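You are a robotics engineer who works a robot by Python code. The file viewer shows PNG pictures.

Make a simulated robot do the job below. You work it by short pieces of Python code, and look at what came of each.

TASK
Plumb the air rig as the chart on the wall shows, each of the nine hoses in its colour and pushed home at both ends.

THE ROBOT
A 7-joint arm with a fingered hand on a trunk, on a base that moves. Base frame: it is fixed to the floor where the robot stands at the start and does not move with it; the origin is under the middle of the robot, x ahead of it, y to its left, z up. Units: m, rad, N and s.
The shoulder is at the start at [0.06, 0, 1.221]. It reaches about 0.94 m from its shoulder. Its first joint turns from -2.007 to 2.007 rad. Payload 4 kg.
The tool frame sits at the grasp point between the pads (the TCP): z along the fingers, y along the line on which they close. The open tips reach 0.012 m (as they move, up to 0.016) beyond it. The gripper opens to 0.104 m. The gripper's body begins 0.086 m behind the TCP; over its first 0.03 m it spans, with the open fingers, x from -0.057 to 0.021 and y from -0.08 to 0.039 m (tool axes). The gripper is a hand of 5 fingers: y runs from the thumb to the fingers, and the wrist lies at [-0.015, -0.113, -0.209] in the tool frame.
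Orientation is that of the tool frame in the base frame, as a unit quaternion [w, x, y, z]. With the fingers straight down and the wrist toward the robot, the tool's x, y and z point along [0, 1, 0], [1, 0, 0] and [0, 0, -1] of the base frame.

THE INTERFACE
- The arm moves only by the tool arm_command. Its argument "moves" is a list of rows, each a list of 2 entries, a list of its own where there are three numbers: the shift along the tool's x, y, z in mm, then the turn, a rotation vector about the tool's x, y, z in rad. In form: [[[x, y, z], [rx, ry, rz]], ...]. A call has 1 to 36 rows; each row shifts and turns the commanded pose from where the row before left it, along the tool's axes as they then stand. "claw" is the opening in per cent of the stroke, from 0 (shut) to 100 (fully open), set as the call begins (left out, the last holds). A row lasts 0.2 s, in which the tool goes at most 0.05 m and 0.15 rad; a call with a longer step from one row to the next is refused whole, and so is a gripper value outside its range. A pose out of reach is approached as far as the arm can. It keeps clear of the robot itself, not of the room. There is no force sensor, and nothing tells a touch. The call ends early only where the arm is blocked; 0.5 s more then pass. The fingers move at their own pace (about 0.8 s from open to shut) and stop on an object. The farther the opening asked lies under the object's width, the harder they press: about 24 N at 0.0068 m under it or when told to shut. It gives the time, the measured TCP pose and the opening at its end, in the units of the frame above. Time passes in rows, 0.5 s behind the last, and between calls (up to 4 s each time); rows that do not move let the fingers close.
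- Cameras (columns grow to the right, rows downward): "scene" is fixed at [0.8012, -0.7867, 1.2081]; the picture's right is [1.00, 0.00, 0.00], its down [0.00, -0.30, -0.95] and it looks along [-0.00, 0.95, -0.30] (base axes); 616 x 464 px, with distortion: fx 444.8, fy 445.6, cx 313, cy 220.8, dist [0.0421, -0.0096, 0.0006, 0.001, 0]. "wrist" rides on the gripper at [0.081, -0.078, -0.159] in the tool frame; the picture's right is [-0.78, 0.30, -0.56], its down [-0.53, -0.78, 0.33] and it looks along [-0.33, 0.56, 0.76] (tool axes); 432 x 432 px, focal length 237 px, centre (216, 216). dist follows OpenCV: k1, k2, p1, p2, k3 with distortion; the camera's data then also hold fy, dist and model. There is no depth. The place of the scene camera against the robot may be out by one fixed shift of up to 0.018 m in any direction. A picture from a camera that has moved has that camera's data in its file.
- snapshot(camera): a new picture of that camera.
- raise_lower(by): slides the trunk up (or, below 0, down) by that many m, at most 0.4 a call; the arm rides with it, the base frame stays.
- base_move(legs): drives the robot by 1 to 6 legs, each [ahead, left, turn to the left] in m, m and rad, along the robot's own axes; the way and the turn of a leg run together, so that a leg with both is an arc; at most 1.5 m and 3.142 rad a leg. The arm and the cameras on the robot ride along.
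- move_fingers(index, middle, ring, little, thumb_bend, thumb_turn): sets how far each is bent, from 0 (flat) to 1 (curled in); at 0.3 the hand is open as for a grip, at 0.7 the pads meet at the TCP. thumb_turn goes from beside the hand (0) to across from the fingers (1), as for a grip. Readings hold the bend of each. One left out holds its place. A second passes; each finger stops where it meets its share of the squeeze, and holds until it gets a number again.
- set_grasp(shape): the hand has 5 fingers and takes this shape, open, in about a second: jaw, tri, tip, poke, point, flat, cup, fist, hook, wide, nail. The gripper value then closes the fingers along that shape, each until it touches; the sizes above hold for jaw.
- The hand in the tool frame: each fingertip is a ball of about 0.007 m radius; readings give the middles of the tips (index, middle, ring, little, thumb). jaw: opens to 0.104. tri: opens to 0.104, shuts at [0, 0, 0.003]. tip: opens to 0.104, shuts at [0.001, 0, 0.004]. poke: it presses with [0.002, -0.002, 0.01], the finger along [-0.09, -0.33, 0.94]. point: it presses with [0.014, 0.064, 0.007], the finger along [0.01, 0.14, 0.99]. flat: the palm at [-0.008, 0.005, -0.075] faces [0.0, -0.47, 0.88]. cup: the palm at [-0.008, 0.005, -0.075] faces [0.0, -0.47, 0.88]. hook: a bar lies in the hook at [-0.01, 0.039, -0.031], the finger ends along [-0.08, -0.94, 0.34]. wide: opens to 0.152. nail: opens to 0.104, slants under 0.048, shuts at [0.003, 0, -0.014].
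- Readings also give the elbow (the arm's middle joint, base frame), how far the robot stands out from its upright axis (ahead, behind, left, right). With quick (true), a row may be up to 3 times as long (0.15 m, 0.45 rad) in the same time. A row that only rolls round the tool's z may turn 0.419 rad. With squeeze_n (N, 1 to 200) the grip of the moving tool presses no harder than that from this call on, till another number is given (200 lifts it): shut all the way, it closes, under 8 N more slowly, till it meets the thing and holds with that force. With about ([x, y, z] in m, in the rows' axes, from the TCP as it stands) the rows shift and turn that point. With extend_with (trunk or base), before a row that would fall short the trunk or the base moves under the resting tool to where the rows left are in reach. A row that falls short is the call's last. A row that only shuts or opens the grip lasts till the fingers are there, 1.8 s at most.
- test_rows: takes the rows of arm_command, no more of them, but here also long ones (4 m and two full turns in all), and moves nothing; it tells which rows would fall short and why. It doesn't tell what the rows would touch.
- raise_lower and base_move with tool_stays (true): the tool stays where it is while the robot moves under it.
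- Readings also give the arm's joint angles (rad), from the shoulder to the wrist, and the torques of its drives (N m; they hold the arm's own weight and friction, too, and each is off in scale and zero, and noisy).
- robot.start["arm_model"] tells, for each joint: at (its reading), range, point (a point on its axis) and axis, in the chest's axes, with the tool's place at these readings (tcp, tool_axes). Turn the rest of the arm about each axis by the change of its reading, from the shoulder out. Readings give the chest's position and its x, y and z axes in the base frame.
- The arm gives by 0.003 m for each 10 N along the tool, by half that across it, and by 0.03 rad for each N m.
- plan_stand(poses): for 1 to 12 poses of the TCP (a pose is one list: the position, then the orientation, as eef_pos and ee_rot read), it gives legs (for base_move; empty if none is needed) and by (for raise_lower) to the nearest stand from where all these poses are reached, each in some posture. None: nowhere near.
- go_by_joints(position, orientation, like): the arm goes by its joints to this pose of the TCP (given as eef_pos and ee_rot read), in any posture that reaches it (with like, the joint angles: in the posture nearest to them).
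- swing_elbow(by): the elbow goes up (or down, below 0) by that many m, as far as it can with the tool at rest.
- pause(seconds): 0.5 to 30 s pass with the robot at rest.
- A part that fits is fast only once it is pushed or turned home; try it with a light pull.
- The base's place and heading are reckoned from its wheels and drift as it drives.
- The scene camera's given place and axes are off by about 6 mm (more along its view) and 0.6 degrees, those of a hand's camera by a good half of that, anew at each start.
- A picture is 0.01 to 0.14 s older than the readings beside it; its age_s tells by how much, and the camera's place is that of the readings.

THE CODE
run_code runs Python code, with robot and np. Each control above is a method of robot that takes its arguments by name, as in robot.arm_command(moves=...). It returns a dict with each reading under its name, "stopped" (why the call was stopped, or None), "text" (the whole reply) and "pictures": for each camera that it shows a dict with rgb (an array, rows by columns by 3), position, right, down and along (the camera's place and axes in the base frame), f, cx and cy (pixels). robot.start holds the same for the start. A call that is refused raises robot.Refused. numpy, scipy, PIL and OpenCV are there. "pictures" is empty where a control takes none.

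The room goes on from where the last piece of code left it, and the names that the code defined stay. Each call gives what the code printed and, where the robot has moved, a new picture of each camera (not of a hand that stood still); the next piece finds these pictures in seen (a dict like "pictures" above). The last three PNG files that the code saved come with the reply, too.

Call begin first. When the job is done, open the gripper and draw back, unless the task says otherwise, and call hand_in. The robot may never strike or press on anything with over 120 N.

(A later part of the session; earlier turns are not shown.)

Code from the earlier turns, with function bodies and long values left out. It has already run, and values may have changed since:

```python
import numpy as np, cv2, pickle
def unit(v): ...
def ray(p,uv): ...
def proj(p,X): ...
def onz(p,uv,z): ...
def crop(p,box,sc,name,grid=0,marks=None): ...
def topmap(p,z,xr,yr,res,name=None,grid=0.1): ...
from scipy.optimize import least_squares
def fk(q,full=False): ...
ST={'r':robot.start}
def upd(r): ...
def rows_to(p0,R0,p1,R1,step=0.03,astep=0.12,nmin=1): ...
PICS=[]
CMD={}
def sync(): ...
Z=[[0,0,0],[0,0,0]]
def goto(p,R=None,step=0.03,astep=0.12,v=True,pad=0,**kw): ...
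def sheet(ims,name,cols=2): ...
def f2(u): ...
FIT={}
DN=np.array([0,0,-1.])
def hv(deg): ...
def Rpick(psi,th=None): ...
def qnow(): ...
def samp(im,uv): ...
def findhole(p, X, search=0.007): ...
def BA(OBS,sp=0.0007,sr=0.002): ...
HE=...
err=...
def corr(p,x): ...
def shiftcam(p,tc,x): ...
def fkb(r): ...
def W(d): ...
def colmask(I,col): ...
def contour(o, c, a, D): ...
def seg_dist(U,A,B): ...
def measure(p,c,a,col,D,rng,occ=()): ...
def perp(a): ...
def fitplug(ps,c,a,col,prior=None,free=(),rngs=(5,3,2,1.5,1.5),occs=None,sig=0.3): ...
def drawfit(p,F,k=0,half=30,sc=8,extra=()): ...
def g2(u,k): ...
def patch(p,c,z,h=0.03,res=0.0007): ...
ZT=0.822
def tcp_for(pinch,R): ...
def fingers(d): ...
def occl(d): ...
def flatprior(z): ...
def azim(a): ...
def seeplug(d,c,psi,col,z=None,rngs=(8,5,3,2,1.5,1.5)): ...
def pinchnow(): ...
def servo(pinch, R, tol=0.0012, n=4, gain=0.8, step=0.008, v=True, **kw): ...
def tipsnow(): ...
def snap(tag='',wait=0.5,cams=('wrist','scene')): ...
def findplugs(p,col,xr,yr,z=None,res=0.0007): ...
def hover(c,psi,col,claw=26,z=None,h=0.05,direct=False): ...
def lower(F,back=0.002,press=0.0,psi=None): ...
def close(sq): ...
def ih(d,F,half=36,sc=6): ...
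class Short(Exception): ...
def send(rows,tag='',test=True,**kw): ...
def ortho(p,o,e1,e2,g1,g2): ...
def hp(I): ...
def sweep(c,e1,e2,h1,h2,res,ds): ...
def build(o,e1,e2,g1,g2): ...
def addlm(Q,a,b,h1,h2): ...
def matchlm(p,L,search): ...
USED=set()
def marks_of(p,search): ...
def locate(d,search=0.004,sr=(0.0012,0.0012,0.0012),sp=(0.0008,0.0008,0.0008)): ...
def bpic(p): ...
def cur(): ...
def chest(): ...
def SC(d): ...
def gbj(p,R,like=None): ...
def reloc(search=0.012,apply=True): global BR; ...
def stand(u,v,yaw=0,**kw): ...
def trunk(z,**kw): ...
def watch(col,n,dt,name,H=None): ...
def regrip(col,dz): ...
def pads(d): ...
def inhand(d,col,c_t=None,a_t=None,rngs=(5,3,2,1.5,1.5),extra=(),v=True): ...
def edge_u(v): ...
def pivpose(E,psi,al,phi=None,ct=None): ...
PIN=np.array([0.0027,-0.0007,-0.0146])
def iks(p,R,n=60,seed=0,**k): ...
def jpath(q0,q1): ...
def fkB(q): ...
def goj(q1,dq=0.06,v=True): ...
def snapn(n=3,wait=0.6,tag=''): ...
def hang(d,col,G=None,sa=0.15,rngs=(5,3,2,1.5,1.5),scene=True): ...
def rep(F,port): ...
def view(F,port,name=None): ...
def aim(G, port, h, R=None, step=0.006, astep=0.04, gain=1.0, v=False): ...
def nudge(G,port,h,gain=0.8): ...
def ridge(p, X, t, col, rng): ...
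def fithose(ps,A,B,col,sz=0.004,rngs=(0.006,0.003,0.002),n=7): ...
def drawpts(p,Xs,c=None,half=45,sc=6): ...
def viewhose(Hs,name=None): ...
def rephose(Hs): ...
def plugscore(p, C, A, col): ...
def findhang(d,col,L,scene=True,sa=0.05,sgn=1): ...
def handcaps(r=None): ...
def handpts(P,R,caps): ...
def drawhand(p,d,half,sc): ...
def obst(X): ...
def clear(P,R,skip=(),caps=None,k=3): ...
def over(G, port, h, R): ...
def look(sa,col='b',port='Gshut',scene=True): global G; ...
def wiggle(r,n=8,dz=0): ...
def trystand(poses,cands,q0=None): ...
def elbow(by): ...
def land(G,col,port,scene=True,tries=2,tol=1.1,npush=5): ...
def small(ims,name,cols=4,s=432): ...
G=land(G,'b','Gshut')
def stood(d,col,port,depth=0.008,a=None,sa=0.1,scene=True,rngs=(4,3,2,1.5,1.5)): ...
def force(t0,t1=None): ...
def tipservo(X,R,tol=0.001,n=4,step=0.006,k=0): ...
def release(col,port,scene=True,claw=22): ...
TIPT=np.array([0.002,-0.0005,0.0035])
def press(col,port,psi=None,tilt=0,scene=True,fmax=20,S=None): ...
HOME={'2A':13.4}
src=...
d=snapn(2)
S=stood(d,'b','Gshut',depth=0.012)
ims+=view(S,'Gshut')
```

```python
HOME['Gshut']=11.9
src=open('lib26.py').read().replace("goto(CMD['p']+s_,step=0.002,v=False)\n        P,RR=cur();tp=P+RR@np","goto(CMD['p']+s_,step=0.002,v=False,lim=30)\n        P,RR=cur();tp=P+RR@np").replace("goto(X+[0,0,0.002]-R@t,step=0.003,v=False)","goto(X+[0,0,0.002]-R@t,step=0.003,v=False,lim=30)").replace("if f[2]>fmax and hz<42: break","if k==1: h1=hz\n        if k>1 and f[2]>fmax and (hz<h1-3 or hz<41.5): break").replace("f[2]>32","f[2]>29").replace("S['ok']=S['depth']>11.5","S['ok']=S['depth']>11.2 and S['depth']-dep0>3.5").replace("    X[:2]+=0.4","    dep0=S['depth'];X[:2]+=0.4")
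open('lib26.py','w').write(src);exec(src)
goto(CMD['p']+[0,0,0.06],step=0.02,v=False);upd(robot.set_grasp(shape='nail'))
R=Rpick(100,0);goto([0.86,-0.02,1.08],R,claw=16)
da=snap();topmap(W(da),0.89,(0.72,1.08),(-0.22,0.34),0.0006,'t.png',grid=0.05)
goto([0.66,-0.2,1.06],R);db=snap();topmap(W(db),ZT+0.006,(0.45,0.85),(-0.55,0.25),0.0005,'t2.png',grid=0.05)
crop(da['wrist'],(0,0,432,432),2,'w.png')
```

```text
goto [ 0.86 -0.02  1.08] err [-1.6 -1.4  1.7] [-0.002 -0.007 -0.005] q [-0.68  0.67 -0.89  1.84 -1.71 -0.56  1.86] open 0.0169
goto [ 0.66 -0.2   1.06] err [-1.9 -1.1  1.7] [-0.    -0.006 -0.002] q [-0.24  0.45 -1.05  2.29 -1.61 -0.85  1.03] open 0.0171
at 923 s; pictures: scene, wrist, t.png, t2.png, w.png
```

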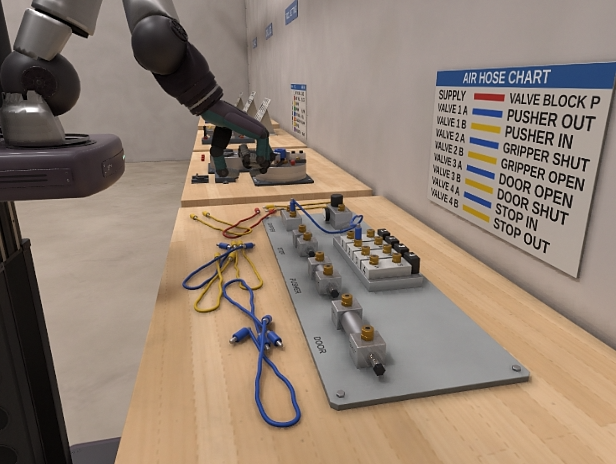

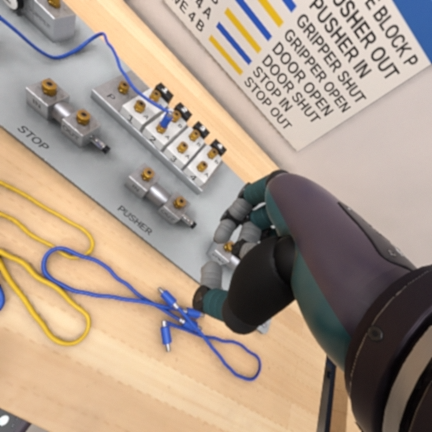

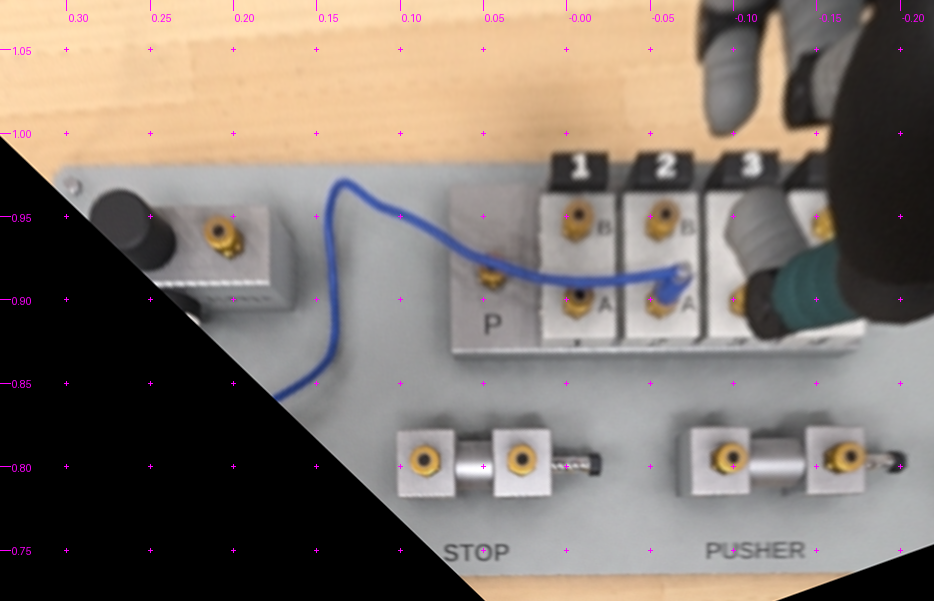

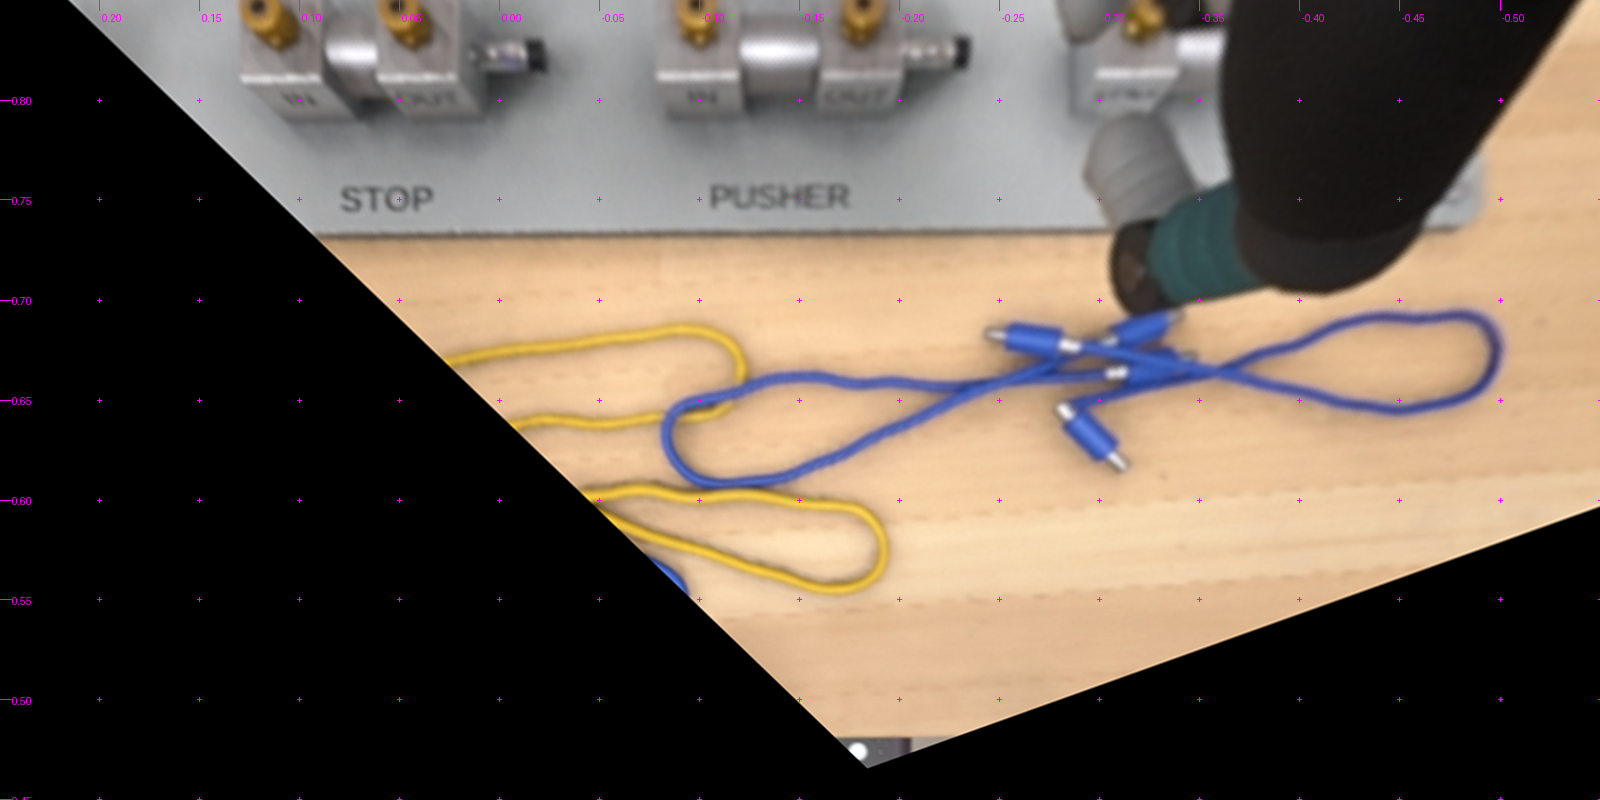

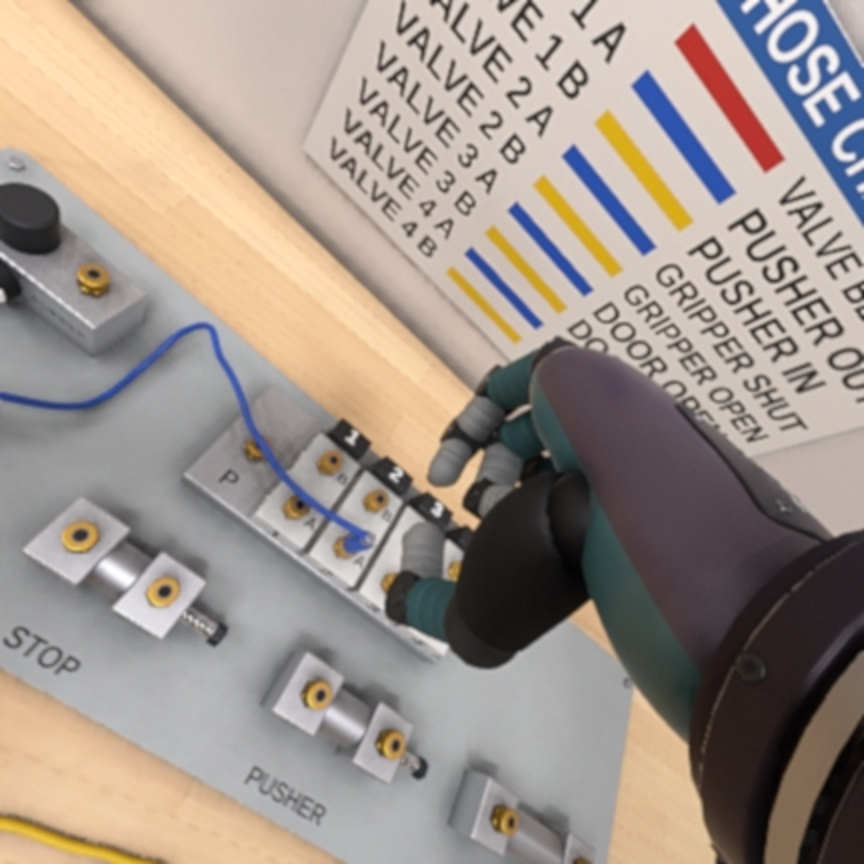

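```python
src='''
def onto(g,R,claw=14,h=0.012,high=0.06):
    g=np.array(g,float);p=tcp_for(g+[0,0,high],R);c=CMD['p']
    if c[2]<p[2]+0.02 and np.linalg.norm((c-p)[:2])>0.04: goto([c[0],c[1],p[2]+0.02],step=0.015,v=False)
    goto(p,R,claw=claw,v=False);goto(tcp_for(g+[0,0,h+0.012],R),R,step=0.012,v=False);servo(g+[0,0,h],R,tol=0.0015,n=2,v=False)
def grip(g,R,sq=5):
    g=np.array(g,float);e=g-pinchnow();goto(CMD['p']+e*[0.7,0.7,1],step=0.003,v=False)
    e=g-pinchnow()
    if np.linalg.norm(e)>0.002: goto(CMD['p']+0.7*e,step=0.003,v=False)
    print('pinch err',((pinchnow()-g)*1000).round(1),'q',qnow().round(2));close(sq)
def lift(h=0.056):
    goto(CMD['p']+[0,0,0.016],step=0.004,v=False);goto(CMD['p']+[0,0,h-0.016],step=0.008,v=False)
def pv(d,Xs=(),half=54,sc=5):
    i_,t_=fingers(d);return drawpts(W(d),[(i_+t_)/2,i_,t_]+list(Xs),half=half,sc=sc)
def sv(d,half=54,sc=5): return drawpts(SC(d),[d['tool'][0]+d['tool'][1]@PIN],half=half,sc=sc)
def survey(c,psi=None,z=0.98,ext=(0.16,0.2),name='t.png',res=0.00045,zp=None):
    psi=azim(CMD['R'][:,0]) if psi is None else psi;R=Rpick(psi,0);c=np.array([c[0],c[1],0.])
    p=c-0.065*hv(psi+30)+[0,0,z]
    if CMD['p'][2]<z-0.03: goto([CMD['p'][0],CMD['p'][1],z],step=0.02,v=False)
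    goto(p,R,v=False);d=snap();print('q',qnow().round(2))
    topmap(W(d),ZT+0.006 if zp is None else zp,(c[0]-ext[0],c[0]+ext[0]),(c[1]-ext[1],c[1]+ext[1]),res,name,grid=0.05);return d
'''
open('lib27.py','w').write(src);exec(src)
elbow(0.1)
d=survey([0.65,-0.38],80,z=0.94)
Hs=fithose([W(d),W(db),SC(d)],[0.657,-0.385,0.828],[0.650,-0.415,0.826],'b');rephose(Hs);viewhose(Hs,'v.png')
```

```text
elbow [ 0.49  0.26 -0.22  2.29 -1.79 -0.55  1.1 ] [ 0.417 -0.002  1.558] [-2.  -1.4  1.8]
q [ 0.82  0.88 -0.27  1.74 -1.58 -0.65  0.98]
hose mid [ 0.6533 -0.4002  0.8309] h 8.9 psi(to plug) 77.9 rise 2.5 [7, 7, 7] cost 0.57
at 929 s; pictures: scene, wrist, t.png, v.png
```

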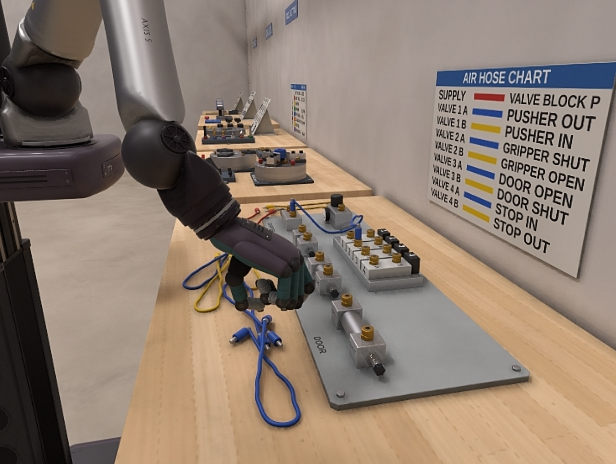

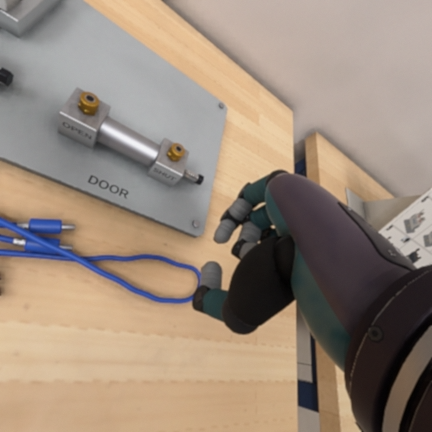

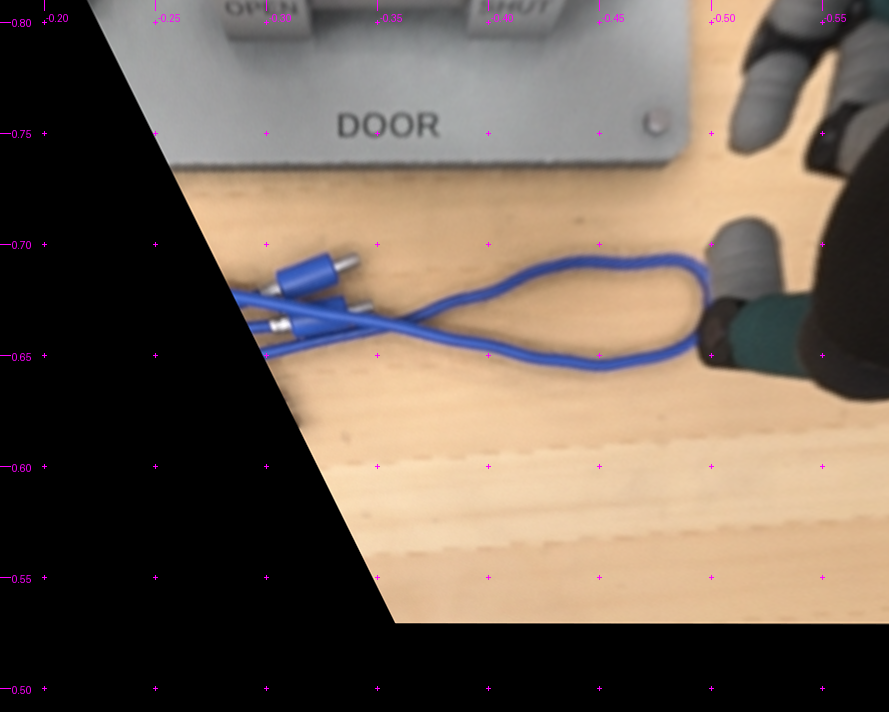

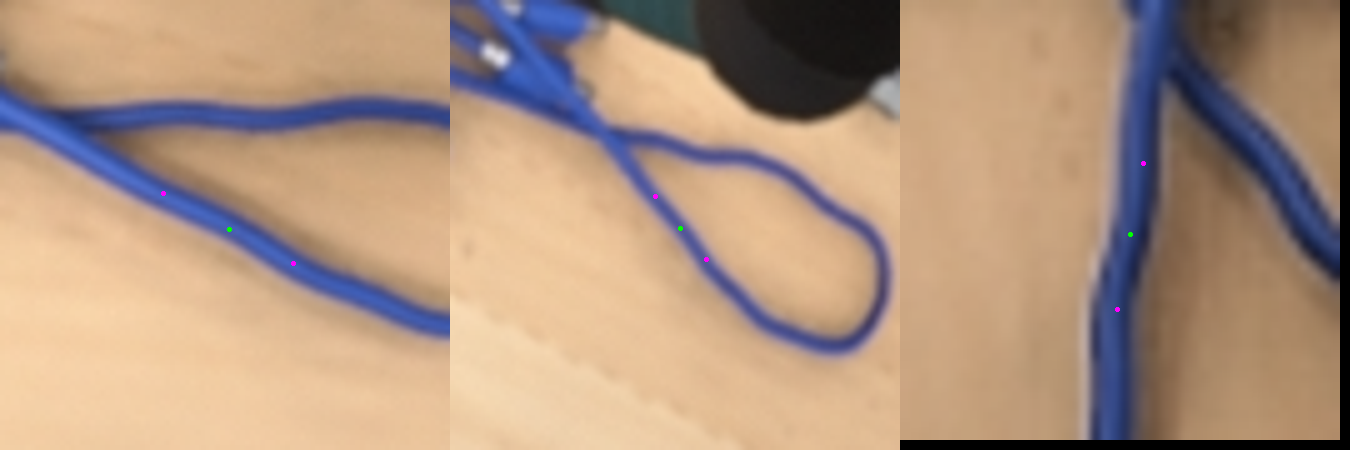

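```python
src=open('lib27.py').read().replace("c-0.065*hv(psi+30)","c-0.01*hv(psi+30)");open('lib27.py','w').write(src);exec(src)
g=np.array([0.658,-0.378,0.8322]);R=Rpick(78,0)
onto(g,R,claw=12);d=snap();ims=[pv(d,[g])]
grip(g,R);lift(0.04);d=snap();ims+=[pv(d,half=90,sc=3),sv(d,half=90,sc=3)];sheet(ims,'v.png',3)
```

```text
pinch err [ 0.3 -1.2 -0.2] q [ 0.8   1.14 -0.2   1.82 -1.01 -0.66  0.44]
closed 0.0044 [0.0033, 0.0085, -0.0142] [0.002, -0.0078, -0.0158]
at 940 s; pictures: scene, wrist, v.png
```

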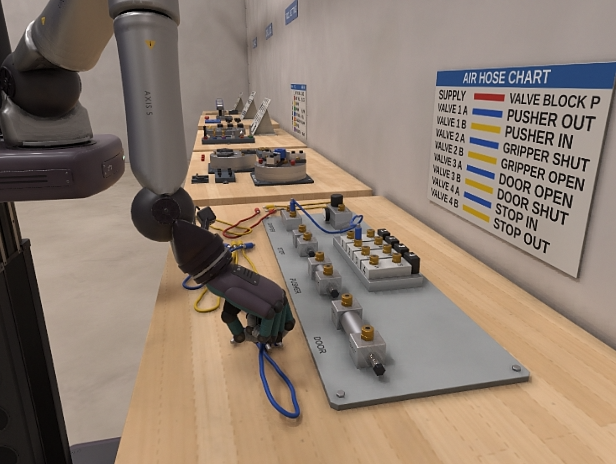

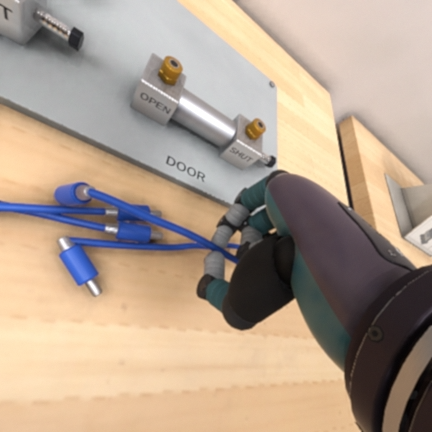

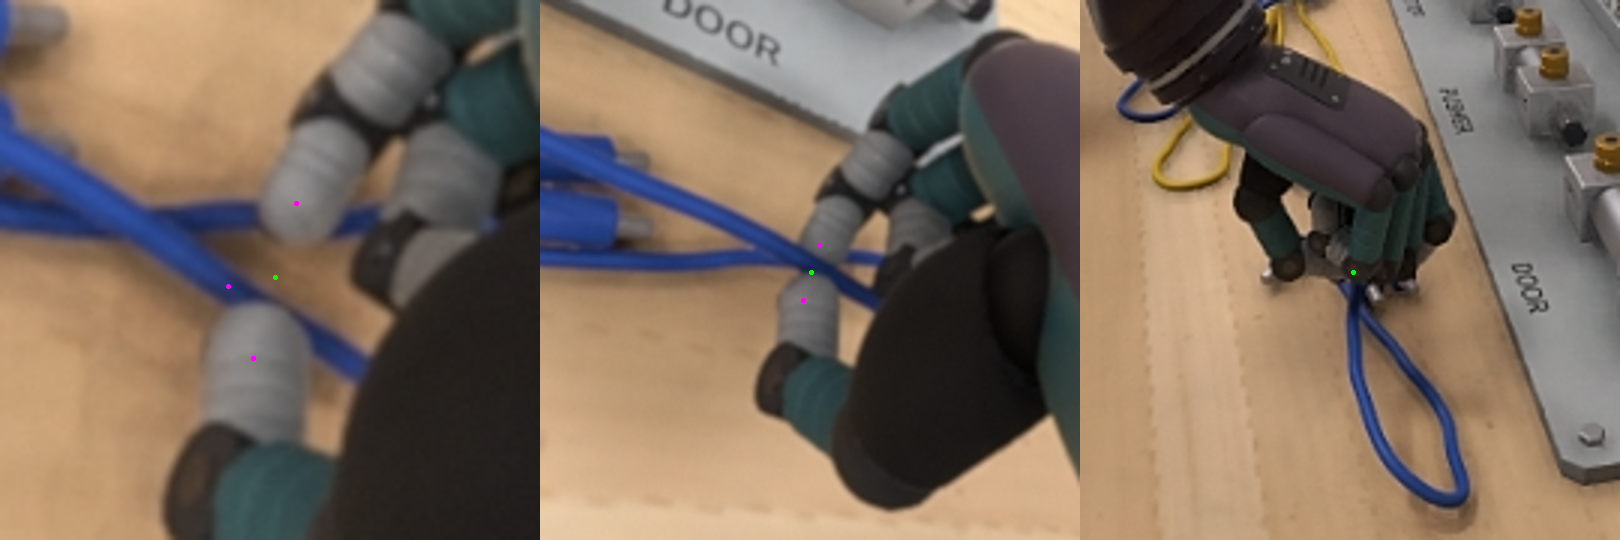

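```python
src='''
def letgo(claw=24,up=0.05):
    send([Z]*5,claw=claw);goto(CMD['p']+[0,0,0.012],step=0.004,v=False);goto(CMD['p']+[0,0,up],step=0.012,v=False)
'''
open('lib28.py','w').write(src);exec(src)
goto(CMD['p']+[0,0,0.025],step=0.008,v=False)
R=Rpick(100,0)
goto(tcp_for([0.58,-0.365,0.895],R),R,step=0.012,astep=0.06,v=False)
goto(tcp_for([0.58,-0.365,0.873],R),R,step=0.006,v=False)
goto(tcp_for([0.585,-0.395,0.855],R),R,step=0.006,v=False)
goto(tcp_for([0.587,-0.41,0.8305],R),R,step=0.005,v=False)
letgo()
d=survey([0.59,-0.33],100,z=0.92)
```

```text
q [ 0.84  0.83 -0.31  2.04 -1.56 -0.83  0.49]
at 957 s; pictures: scene, wrist, t.png
```

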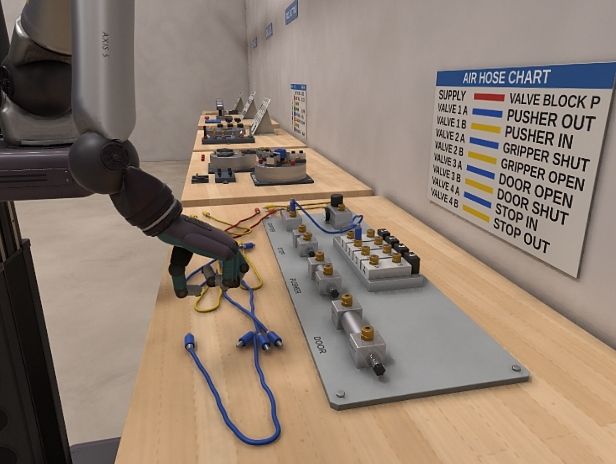

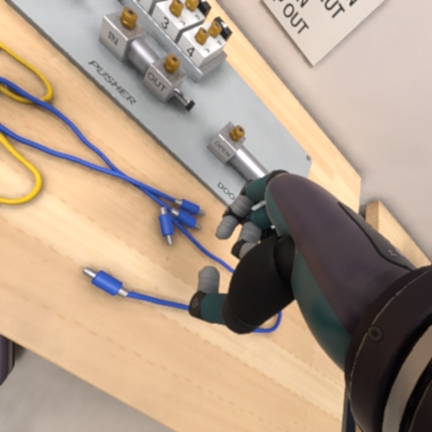

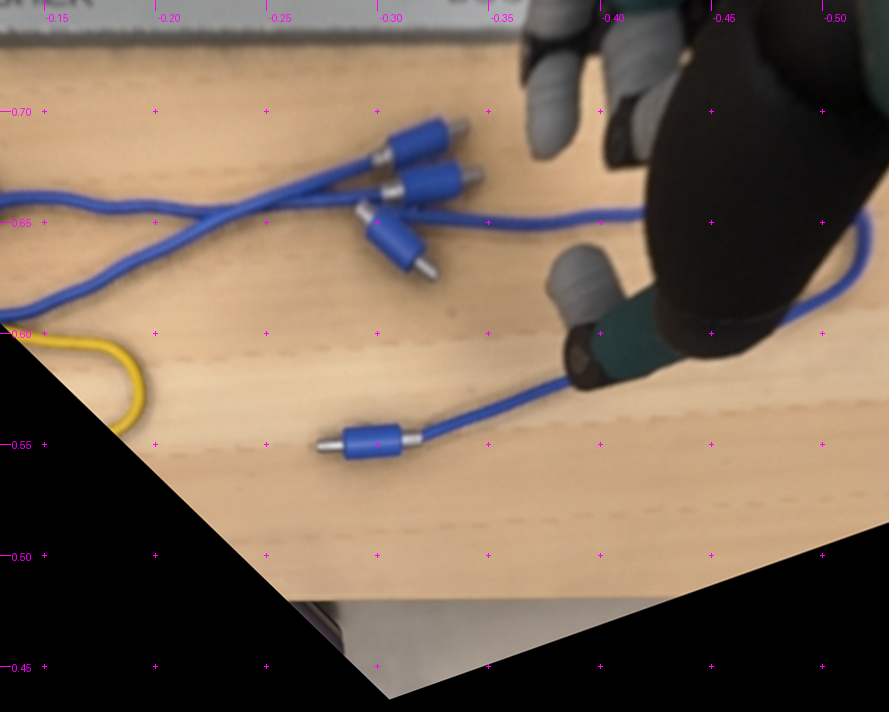

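```python
src='''
def plan(ds,c,J,B,col,z=None,flat=True,L=0.011,scene=True,zj=None,zb=None):
    # c: sleeve middle, J: collar end, B: a point on the hose about 3 cm back (u, v as read off a top map at 6 mm)
    z=ZT+0.0074 if z is None else z;ps=[W(d) for d in ds];up=lambda X,zz:onz(ps[0],proj(ps[0],[X[0],X[1],ZT+0.006]),zz)
    zj=z if zj is None else zj;zb=zj-0.002 if zb is None else zb
    c=up(c,z);J=up(J,zj);B=up(B,zb);sc=[SC(ds[0])] if scene else []
    F=fitplug(ps+(sc if not flat else []),c,unit(c-J),col,prior=flatprior(z) if flat else (lambda c_,a_:np.array([(c_[2]-z)/0.005])),rngs=(4,3,2,1.5,1.5))
    top=F['c']-0.022*F['a'];t=unit(J-B)
    Hs=fithose(ps+sc,top-0.005*t,top-0.027*t,col,sz=0.0015,rngs=(0.004,0.003,0.002))
    t=unit(Hs['A']-Hs['B']);g=Hs['A']+t*(np.dot(top-Hs['A'],t)-L)
    print('plug',F['c'].round(4),F['a'].round(2),F['n'],'%.2f'%F['cost'],'| g',g.round(4),'psi %.0f'%azim(t),Hs['n'],'%.2f'%Hs['cost'])
    return dict(F=F,H=Hs,g=g,t=t,top=top,col=col,L=L,z=z,flat=flat,ps=ps,sc=sc)
def pview(K):
    return [drawfit(K['ps'][0],K['F'],half=45,sc=6,extra=[K['g'],K['H']['A'],K['H']['B']])]
def pick(K,psi=None,tilt=-0.1,claw=14,zs=None,R=None,dz=0.0,h=0.056,sq=5):
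    zs=ZT if zs is None else zs;g=K['g'];col=K['col'];psi=azim(K['t']) if psi is None else psi
    R=Rpick(psi,tilt) if R is None else R
    onto(g,R,claw=claw,h=0.014);d=snap();ps=[W(d)]+K['ps'];F=K['F']
    F=fitplug(ps,F['c'],F['a'],col,prior=flatprior(K['z']) if K['flat'] else (lambda c_,a_:np.array([(c_[2]-K['F']['c'][2])/0.001])),rngs=(3,2,1.5),occs=[occl(d)[1:]]+[()]*len(K['ps']))
    F1=fitplug([W(d)],F['c'],F['a'],col,prior=lambda c_,a_:np.r_[(c_[2]-F['c'][2])/0.0005,(a_-F['a'])/0.03],rngs=(2,1.5),occs=[occl(d)[1:]])
    sh=(F1['c']-K['F']['c'])*[1,1,0];print('shift',(sh*1000).round(1),F1['n'],'%.2f'%F1['cost'])
    if F1['n'][0]<10 or np.linalg.norm(sh)>0.005: sh*=0
    P,RR=d['tool'];off=(P+RR@PIN)-pinchnow()
    g=g+sh-0.5*off*[1,1,0];g[2]=max(g[2]+dz,zs+0.0058);ims=[pv(d,[g])]
    grip(g,R,sq);d=snap();ims+=[pv(d)];lift(h);d=snapn(2)
    G=findhang(d,col,K['L'],scene=True);print('hang',round(G['score'],2),(G['top_t']*1000).round(1),G['a'].round(2),G['n'],'%.2f'%G['cost'],'tips',ST['r']['fingertips'][0],ST['r']['fingertips'][4])
    G['ims']=ims+[pv(d),sv(d)];return G
'''
open('lib29.py','w').write(src);exec(src)
K=plan([d],(0.551,-0.298),(0.5525,-0.32),(0.5635,-0.35),'b')
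G=pick(K);small(pview(K)+G['ims'],'v.png',5,380)
```

```text
plug [ 0.5511 -0.297   0.8293] [-0.09  0.99  0.05] [38] 0.45 | g [ 0.5575 -0.3289  0.8281] psi 111 [7, 2] 1.75
shift [ 0.  -0.6  0. ] [37] 0.35
pinch err [-0.8  0.8 -0.4] q [ 0.96  1.15 -0.25  1.96 -1.39 -0.87 -0.03]
closed 0.0001 [0.0045, 0.0074, -0.0126] [0.0029, -0.0102, -0.0141]
hang 0.95 [ 15.2  -3.  -19.2] [ 0.09 -0.01 -1.  ] [18, 16] 1.26 tips [0.0045, 0.0074, -0.0126] [0.0029, -0.0102, -0.0141]
at 970 s; pictures: scene, wrist, v.png
```

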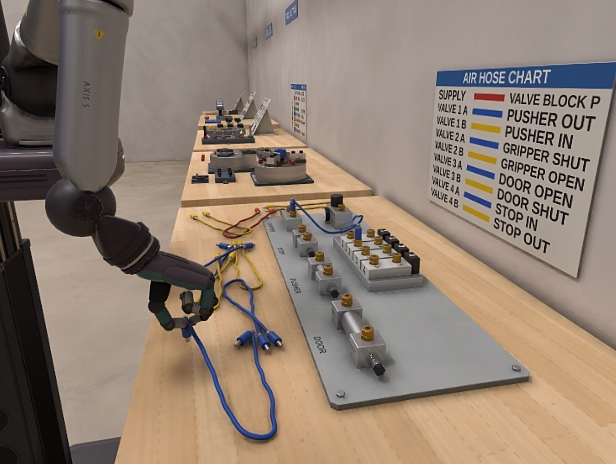

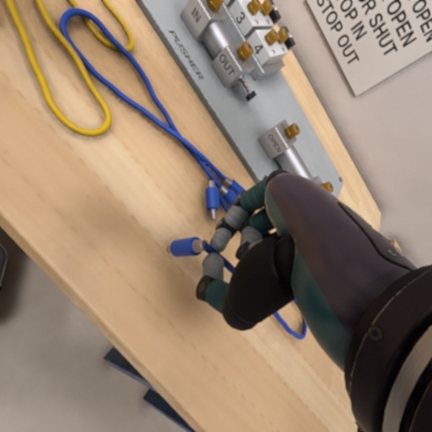

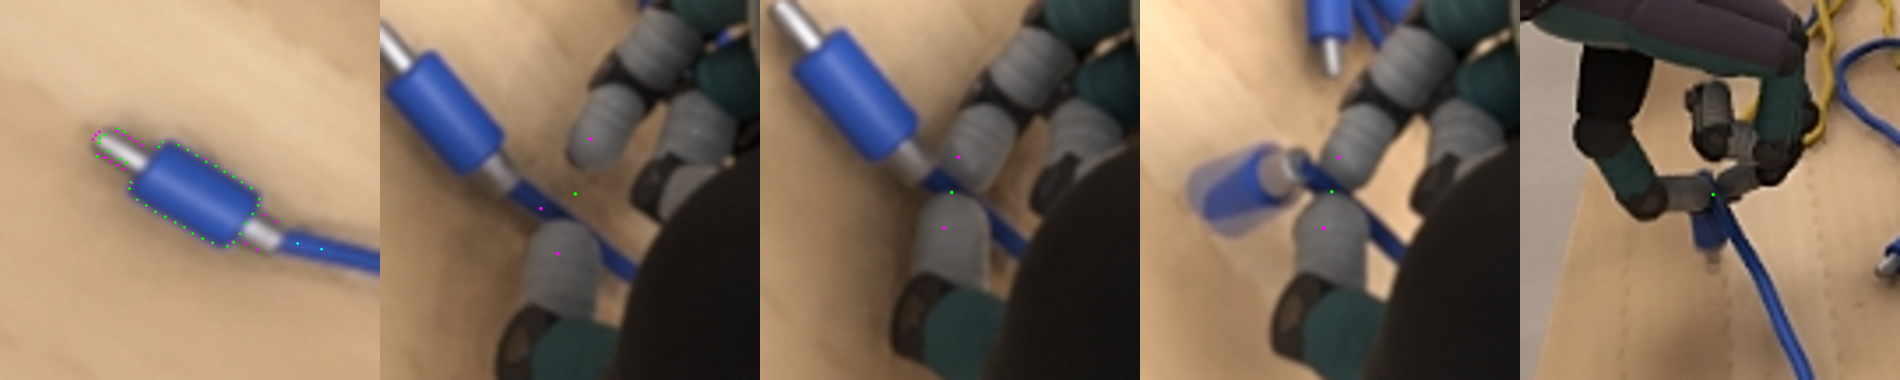

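```python
src='''
def bring(G,col,port,psi,tilt=-0.3,via=(),scene=True,L=0.012,h=0.02):
    for pt,ps_ in via:
        R=Rpick(ps_,-0.15);goto(tcp_for(pt,R),R,step=0.015,astep=0.08,v=False)
    R=Rpick(psi,tilt);p=over(G,port,h,R);print('clear',clear(p-[0,0,h+0.017],R,skip=('fit'+port,)))
    goto(p+[0,0,0.025],R,step=0.015,astep=0.08,v=False);goto(p,R,step=0.006,v=False);upd(robot.pause(seconds=2))
    d=snapn(2);G=findhang(d,col,L,scene=scene);rep(G,port);G['d']=d;print('q',qnow().round(2),'score %.2f'%G['score']);return G
def over(G,port,h,R): return FIT[port]+[0,0,h+0.0472]-R@G['top_t']
'''
open('lib30.py','w').write(src);exec(src)
G=bring(G,'b','Dopen',60,via=[([0.62,-0.31,0.96],100),([0.74,-0.31,0.975],75)]);ims=view(G,'Dopen')
if G['score']>0.9 and G['cost']<1:
    G=land(G,'b','Dopen');print(G['ok']);ims+=G['ims']
small(ims,'v.png')
```

```text
clear [(38.3, 'blkDopen'), (42.3, 'tubeDopen'), (67.9, 'blkDshut')]
tip-port [ 0.  -0.8 19.7] centre [-0.  -1.2] lean deg [0.1 0.9] top_t [ 14.1  -2.1 -19.7] [37, 30] lm 1 cost 0.34 sd [0.1 0.2 0.2]
q [-0.05  0.96 -0.58  1.79 -0.22 -0.1   0.49] score 1.53
tip-port [-0.3 -0.   9.3] centre [-0.3 -0.3] lean deg [-0.   0.7] top_t [ 14.4  -2.4 -20.4] [34, 28] lm 2 cost 0.41 sd [0.1 0.2 0.2]
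tip-port [ 0.3 -0.2  4.4] centre [ 0.6 -0.9] lean deg [-0.8  1.6] top_t [ 14.2  -2.  -19.8] [35, 29] lm 2 cost 0.50 sd [0.1 0.2 0.2]
tip-port [-0.7 -4.5 -1.2] centre [-1.5 -2.2] lean deg [ 1.7 -5.2] top_t [ 14.2  -2.8 -21.9] [26, 19] lm 0 cost 0.62 sd [0.1 0.3 0.3]
missed
tip-port [-2.5  0.   7. ] centre [-2.4 -0.4] lean deg [-0.4  1. ] top_t [ 14.   -2.2 -20.9] [36, 26] lm 2 cost 0.48 sd [0.1 0.2 0.2]
tip-port [ 0.5 -0.8  3.2] centre [ 0.9 -1.3] lean deg [-1.   1.3] top_t [ 14.2  -2.3 -21.4] [36, 27] lm 1 cost 0.65 sd [0.1 0.2 0.2]
tip-port [-0.6 -3.3 -1.1] centre [-0.7 -2.1] lean deg [ 0.1 -2.9] top_t [ 14.   -2.6 -22.5] [28, 18] lm 0 cost 0.62 sd [0.1 0.3 0.2]
missed
tip-port [ 0.5 -0.1  6.4] centre [ 0.8 -0.7] lean deg [-0.8  1.4] top_t [ 14.  -2. -21.] [35, 27] lm 2 cost 0.66 sd [0.1 0.2 0.2]
False
at 998 s; pictures: scene, wrist, v.png
```

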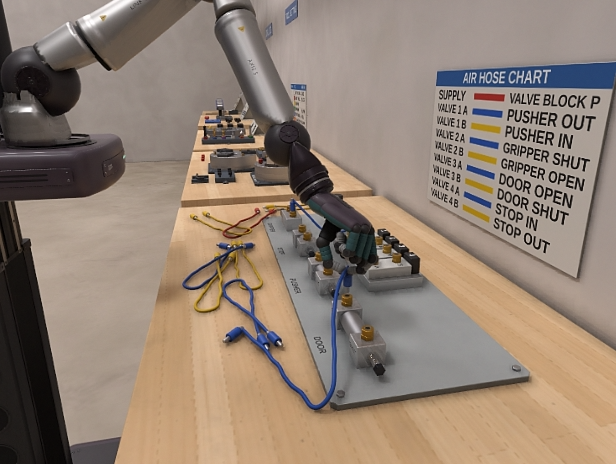

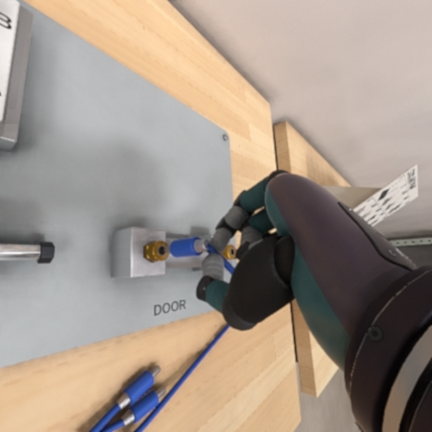

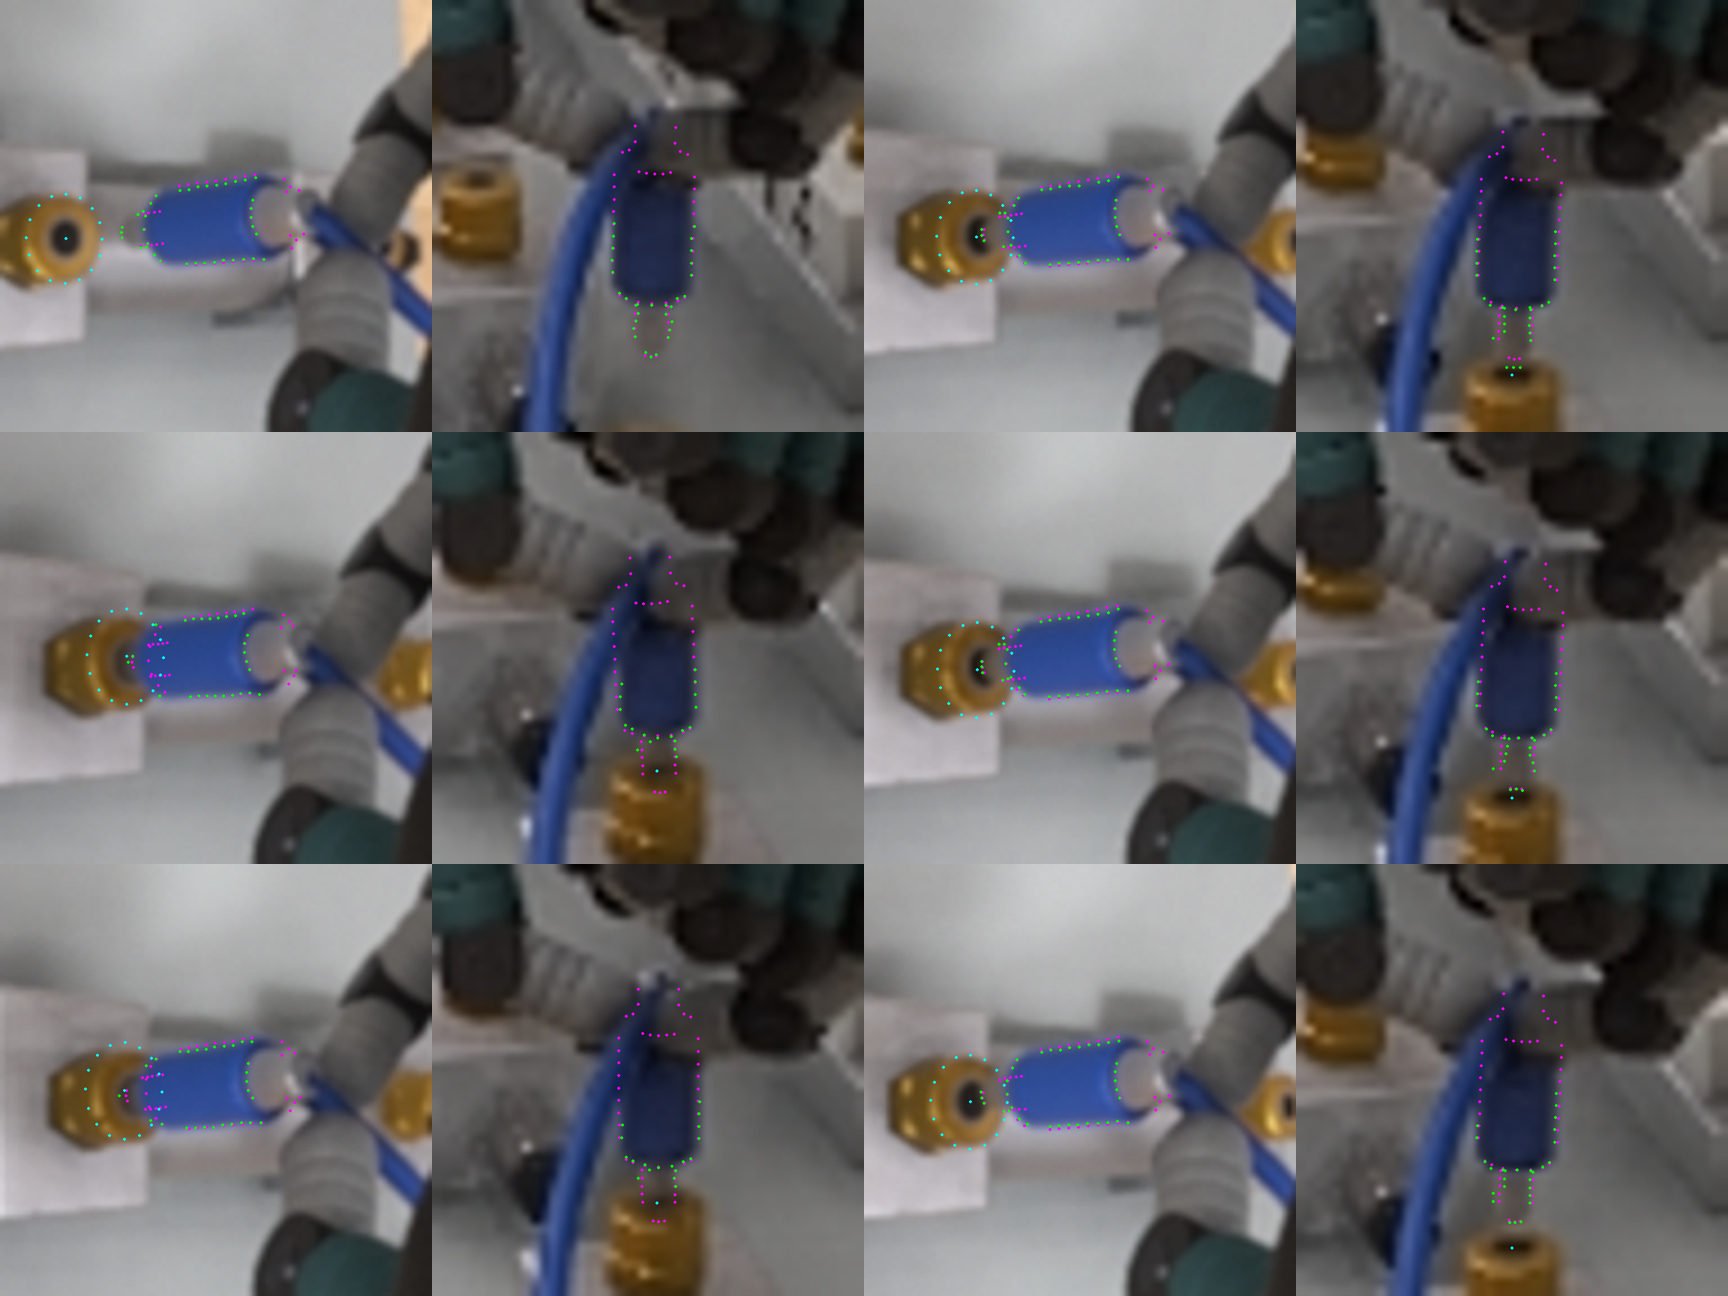

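```python
src='''
def raycast(p,uv):
    o=p['position'];D=np.array([ray(p,u)[1] for u in uv]);t=np.full(len(uv),0.03)
    for k in range(60):
        s_=np.min(list(obst(o+D*t[:,None]).values()),0);t=np.minimum(t+np.maximum(s_,0),2)
    return o+D*t[:,None],(s_<0.0005)&(t<0.42)
def gray(p): return cv2.cvtColor(p['rgb'],cv2.COLOR_RGB2GRAY)
def freemask(d,p):
    M=np.full((432,432),255,np.uint8);X,r=handpts(*d['tool'],handcaps(d['r']))
    for x,r_ in zip(X,r):
        dep=np.dot(x-p['position'],p['along'])
        if dep>0.03: u=proj(p,x);cv2.circle(M,(int(u[0]),int(u[1])),int(r_*237/dep+10),0,-1)
    cv2.fillPoly(M,[np.array([[255,160],[432,200],[432,432],[330,432],[215,345],[190,300]],np.int32)],0)
    c=np.maximum(colmask(p['rgb'],'b'),colmask(p['rgb'],'r'))>0.5
    M[cv2.dilate(c.astype(np.uint8),np.ones((17,17)))>0]=0;cv2.rectangle(M,(158,232),(225,262),0,-1);return M
KEY={}
def setkey(d,p):
    g=gray(p);u=cv2.goodFeaturesToTrack(g,120,0.02,7,mask=freemask(d,p),blockSize=5)
    if u is None: return
    u=u[:,0];X,ok=raycast(p,u);KEY.update(g=g,u=u[ok],X=X[ok],p=p,tool=d['tool'])
def keyobs(d,p):
    if not KEY or np.linalg.norm(KEY['tool'][0]-d['tool'][0])>0.035 or np.linalg.norm(KEY['tool'][1]-d['tool'][1])>0.05 or len(KEY['u'])<4: return []
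    g=gray(p);f=lambda A:np.clip(128+2*(A-cv2.GaussianBlur(A,(0,0),6)),0,255).astype(np.uint8)
    a,b=f(KEY['g'].astype(np.float32)),f(g.astype(np.float32));u0=proj(p,KEY['X']).astype(np.float32)
    k=dict(winSize=(13,13),maxLevel=1,flags=cv2.OPTFLOW_USE_INITIAL_FLOW)
    u,st,_=cv2.calcOpticalFlowPyrLK(a,b,KEY['u'],u0.copy(),**k);ub,sb,_=cv2.calcOpticalFlowPyrLK(b,a,u,KEY['u'].copy(),**k)
    M=freemask(d,p);ok=(st[:,0]>0)&(sb[:,0]>0)&(np.linalg.norm(ub-KEY['u'],axis=1)<0.4)&(np.linalg.norm(u-u0,axis=1)<7)&(u>6).all(1)&(u<425).all(1)
    return [(KEY['X'][i],u[i],0.6) for i in np.nonzero(ok)[0] if M[int(u[i,1]),int(u[i,0])]]
def locate(d,search=0.005,sr=(0.0015,0.0015,0.0015),sp=(0.0012,0.0012,0.001)):
    p0=corr(d['wrist'],HE);tc=d['tool'][0];x=np.zeros(6);p=p0
    for s_ in([search,0.004] if search>0.005 else [search]):
        o=marks_of(p,s_);nm=len(o);ko=keyobs(d,p) if nm<4 and search<=0.005 else []
        o=o+[(a,b,c*max(1,np.sqrt(len(ko)/10))) for a,b,c in ko]
        if not o: return x,0,p
        X=np.array([a[0] for a in o]);U=np.array([a[1] for a in o]);S=np.array([a[2] for a in o])[:,None]
        def f(x,k):
            e=(proj(shiftcam(p0,tc,x),X)-U).reshape(-1,2)/S;n=np.linalg.norm(e,axis=1,keepdims=True)+1e-9
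            return np.r_[(e*np.sqrt(k*np.log1p(n**2/k))/n).ravel(),x[:3]/sr,x[3:]/sp]
        for k in(100,4): x=least_squares(f,x,x_scale=0.001,args=(k,)).x
        p=shiftcam(p0,tc,x)
    d['res']=np.linalg.norm((proj(p,X)-U).reshape(-1,2),axis=1)
    if nm>=2 and search<=0.005: setkey(d,p)
    return x,nm+0.01*len(ko),p
'''
open('lib31.py','w').write(src);exec(src)
for dd in PICS[-8:]:
    x,n,p=locate(dd);F=hang(dd,'b',G,sa=0.1);print(n,(x*1000).round(1),np.median(dd.get('res',0)).round(2));rep(F,'Dopen')
```

```text
1.0 [ 0.  -0.  -0.   0.5  0.5 -0.2] 0.02
tip-port [ 0.1 -0.7 19.7] centre [-0.  -1.2] lean deg [0.1 0.9] top_t [ 14.1  -2.1 -19.7] [37, 30] lm 1.0 cost 0.33 sd [0.1 0.2 0.2]
2.0 [-0.5 -0.   0.2 -0.   1.7  0.2] 0.02
tip-port [-0.3  0.1  9.2] centre [-0.3 -0.2] lean deg [-0.   0.9] top_t [ 14.2  -2.2 -20. ] [37, 29] lm 2.2 cost 0.40 sd [0.1 0.2 0.2]
2.2 [ 0.1  0.2 -0.3  0.1  0.4 -0.7] 0.11
tip-port [0.3 0.2 4.2] centre [ 0.5 -0.7] lean deg [-0.6  2.1] top_t [ 14.   -1.8 -19.4] [36, 30] lm 2.21 cost 0.41 sd [0.1 0.2 0.2]
0.19 [-0.3  0.3  1.1  1.4  0.  -0.1] 0.32
tip-port [ 0.2  0.6 -2. ] centre [-0.2 -0.5] lean deg [1.  2.5] top_t [ 13.4  -2.  -21. ] [32, 21] lm 0.19 cost 0.65 sd [0.1 0.2 0.2]
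2.21 [-0.2 -0.3 -0.7  1.4  0.6  0.5] 0.11
tip-port [-2.5  0.1  7. ] centre [-2.3 -0.4] lean deg [-0.5  1.1] top_t [ 13.9  -2.1 -20.8] [35, 26] lm 2.21 cost 0.47 sd [0.1 0.2 0.2]
1.21 [ 0.4 -0.2 -0.   0.2  0.3  0.8] 0.18
tip-port [ 0.4 -0.   2.7] centre [ 0.5 -0.6] lean deg [-0.1  1.3] top_t [ 13.8  -2.2 -20.8] [37, 27] lm 1.21 cost 0.41 sd [0.1 0.2 0.2]
0.21 [ 0.2 -0.1  0.5  1.   1.5 -0.5] 0.18
tip-port [ 0.3  0.2 -2.1] centre [ 0.3 -0. ] lean deg [0.  0.6] top_t [ 13.5  -2.3 -21.8] [34, 19] lm 0.21 cost 0.52 sd [0.1 0.2 0.2]
2.21 [-0.1 -0.3 -0.4  0.6  1.5 -0.7] 0.04
tip-port [0.4 0.  6.4] centre [ 0.8 -0.7] lean deg [-1.   1.5] top_t [ 14.   -1.9 -21. ] [35, 27] lm 2.21 cost 0.66 sd [0.1 0.2 0.2]
at 998 s; pictures: none, as the robot has not moved
```

```python
src='''
def finish(G,col,port,scene=True,ppsi=None,**k):
    G=land(G,col,port,scene=scene,**k);ims=G['ims'][-2:];S=None;print('landed',G['ok'])
    if G['ok']:
        S=release(col,port,scene=scene);ims+=S['ims']
        if S['depth']>5: S=press(col,port,psi=ppsi,scene=scene);ims+=S['ims'];print('home',S['ok'],S['depth'])
    else: ims=G['ims']
    small(ims,'v.png');return G,S
'''
open('lib32.py','w').write(src);exec(src)
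G=F;G,S=finish(G,'b','Dopen')
```

```text
tip-port [ 0.7 -0.1  3.6] centre [ 0.7 -0.7] lean deg [-0.2  1.2] top_t [ 13.8  -2.1 -20.8] [37, 27] lm 1.21 cost 0.44 sd [0.1 0.2 0.2]
tip-port [ 0.2  0.4 -2.1] centre [0.5 0.2] lean deg [-0.6  0.4] top_t [ 13.6  -2.1 -22. ] [33, 19] lm 0.19 cost 0.56 sd [0.1 0.2 0.2]
tip-port [ 0.3  1.  -2.6] centre [ 0.3 -0. ] lean deg [0.  2.3] top_t [ 12.   -1.9 -24.4] [36, 17] lm 0.19 cost 0.70 sd [0.1 0.2 0.2]
tip-port [ 0.3  1.3 -3.2] centre [ 0.1 -0.1] lean deg [0.5 3.1] top_t [ 10.4  -1.9 -27.2] [35, 18] lm 0.16 cost 0.91 sd [0.1 0.2 0.2]
tip-port [ 0.1  1.  -4.3] centre [ 0.2 -0.3] lean deg [-0.1  3. ] top_t [  9.6  -1.5 -28.5] [36, 12] lm 0.16 cost 0.63 sd [0.1 0.2 0.2]
tip-port [-0.6  0.9 -6.4] centre [-0.9 -0.5] lean deg [0.5 3.1] top_t [  8.9  -1.3 -29.8] [33, 14] lm 0.13 cost 0.69 sd [0.1 0.2 0.2]
tip-port [-0.9  1.1 -7. ] centre [-0.7  0.4] lean deg [-0.4  1.6] top_t [  8.9  -1.2 -31.5] [32, 11] lm 0.13 cost 0.81 sd [0.1 0.2 0.2]
landed False
at 1008 s; pictures: scene, wrist, v.png
```

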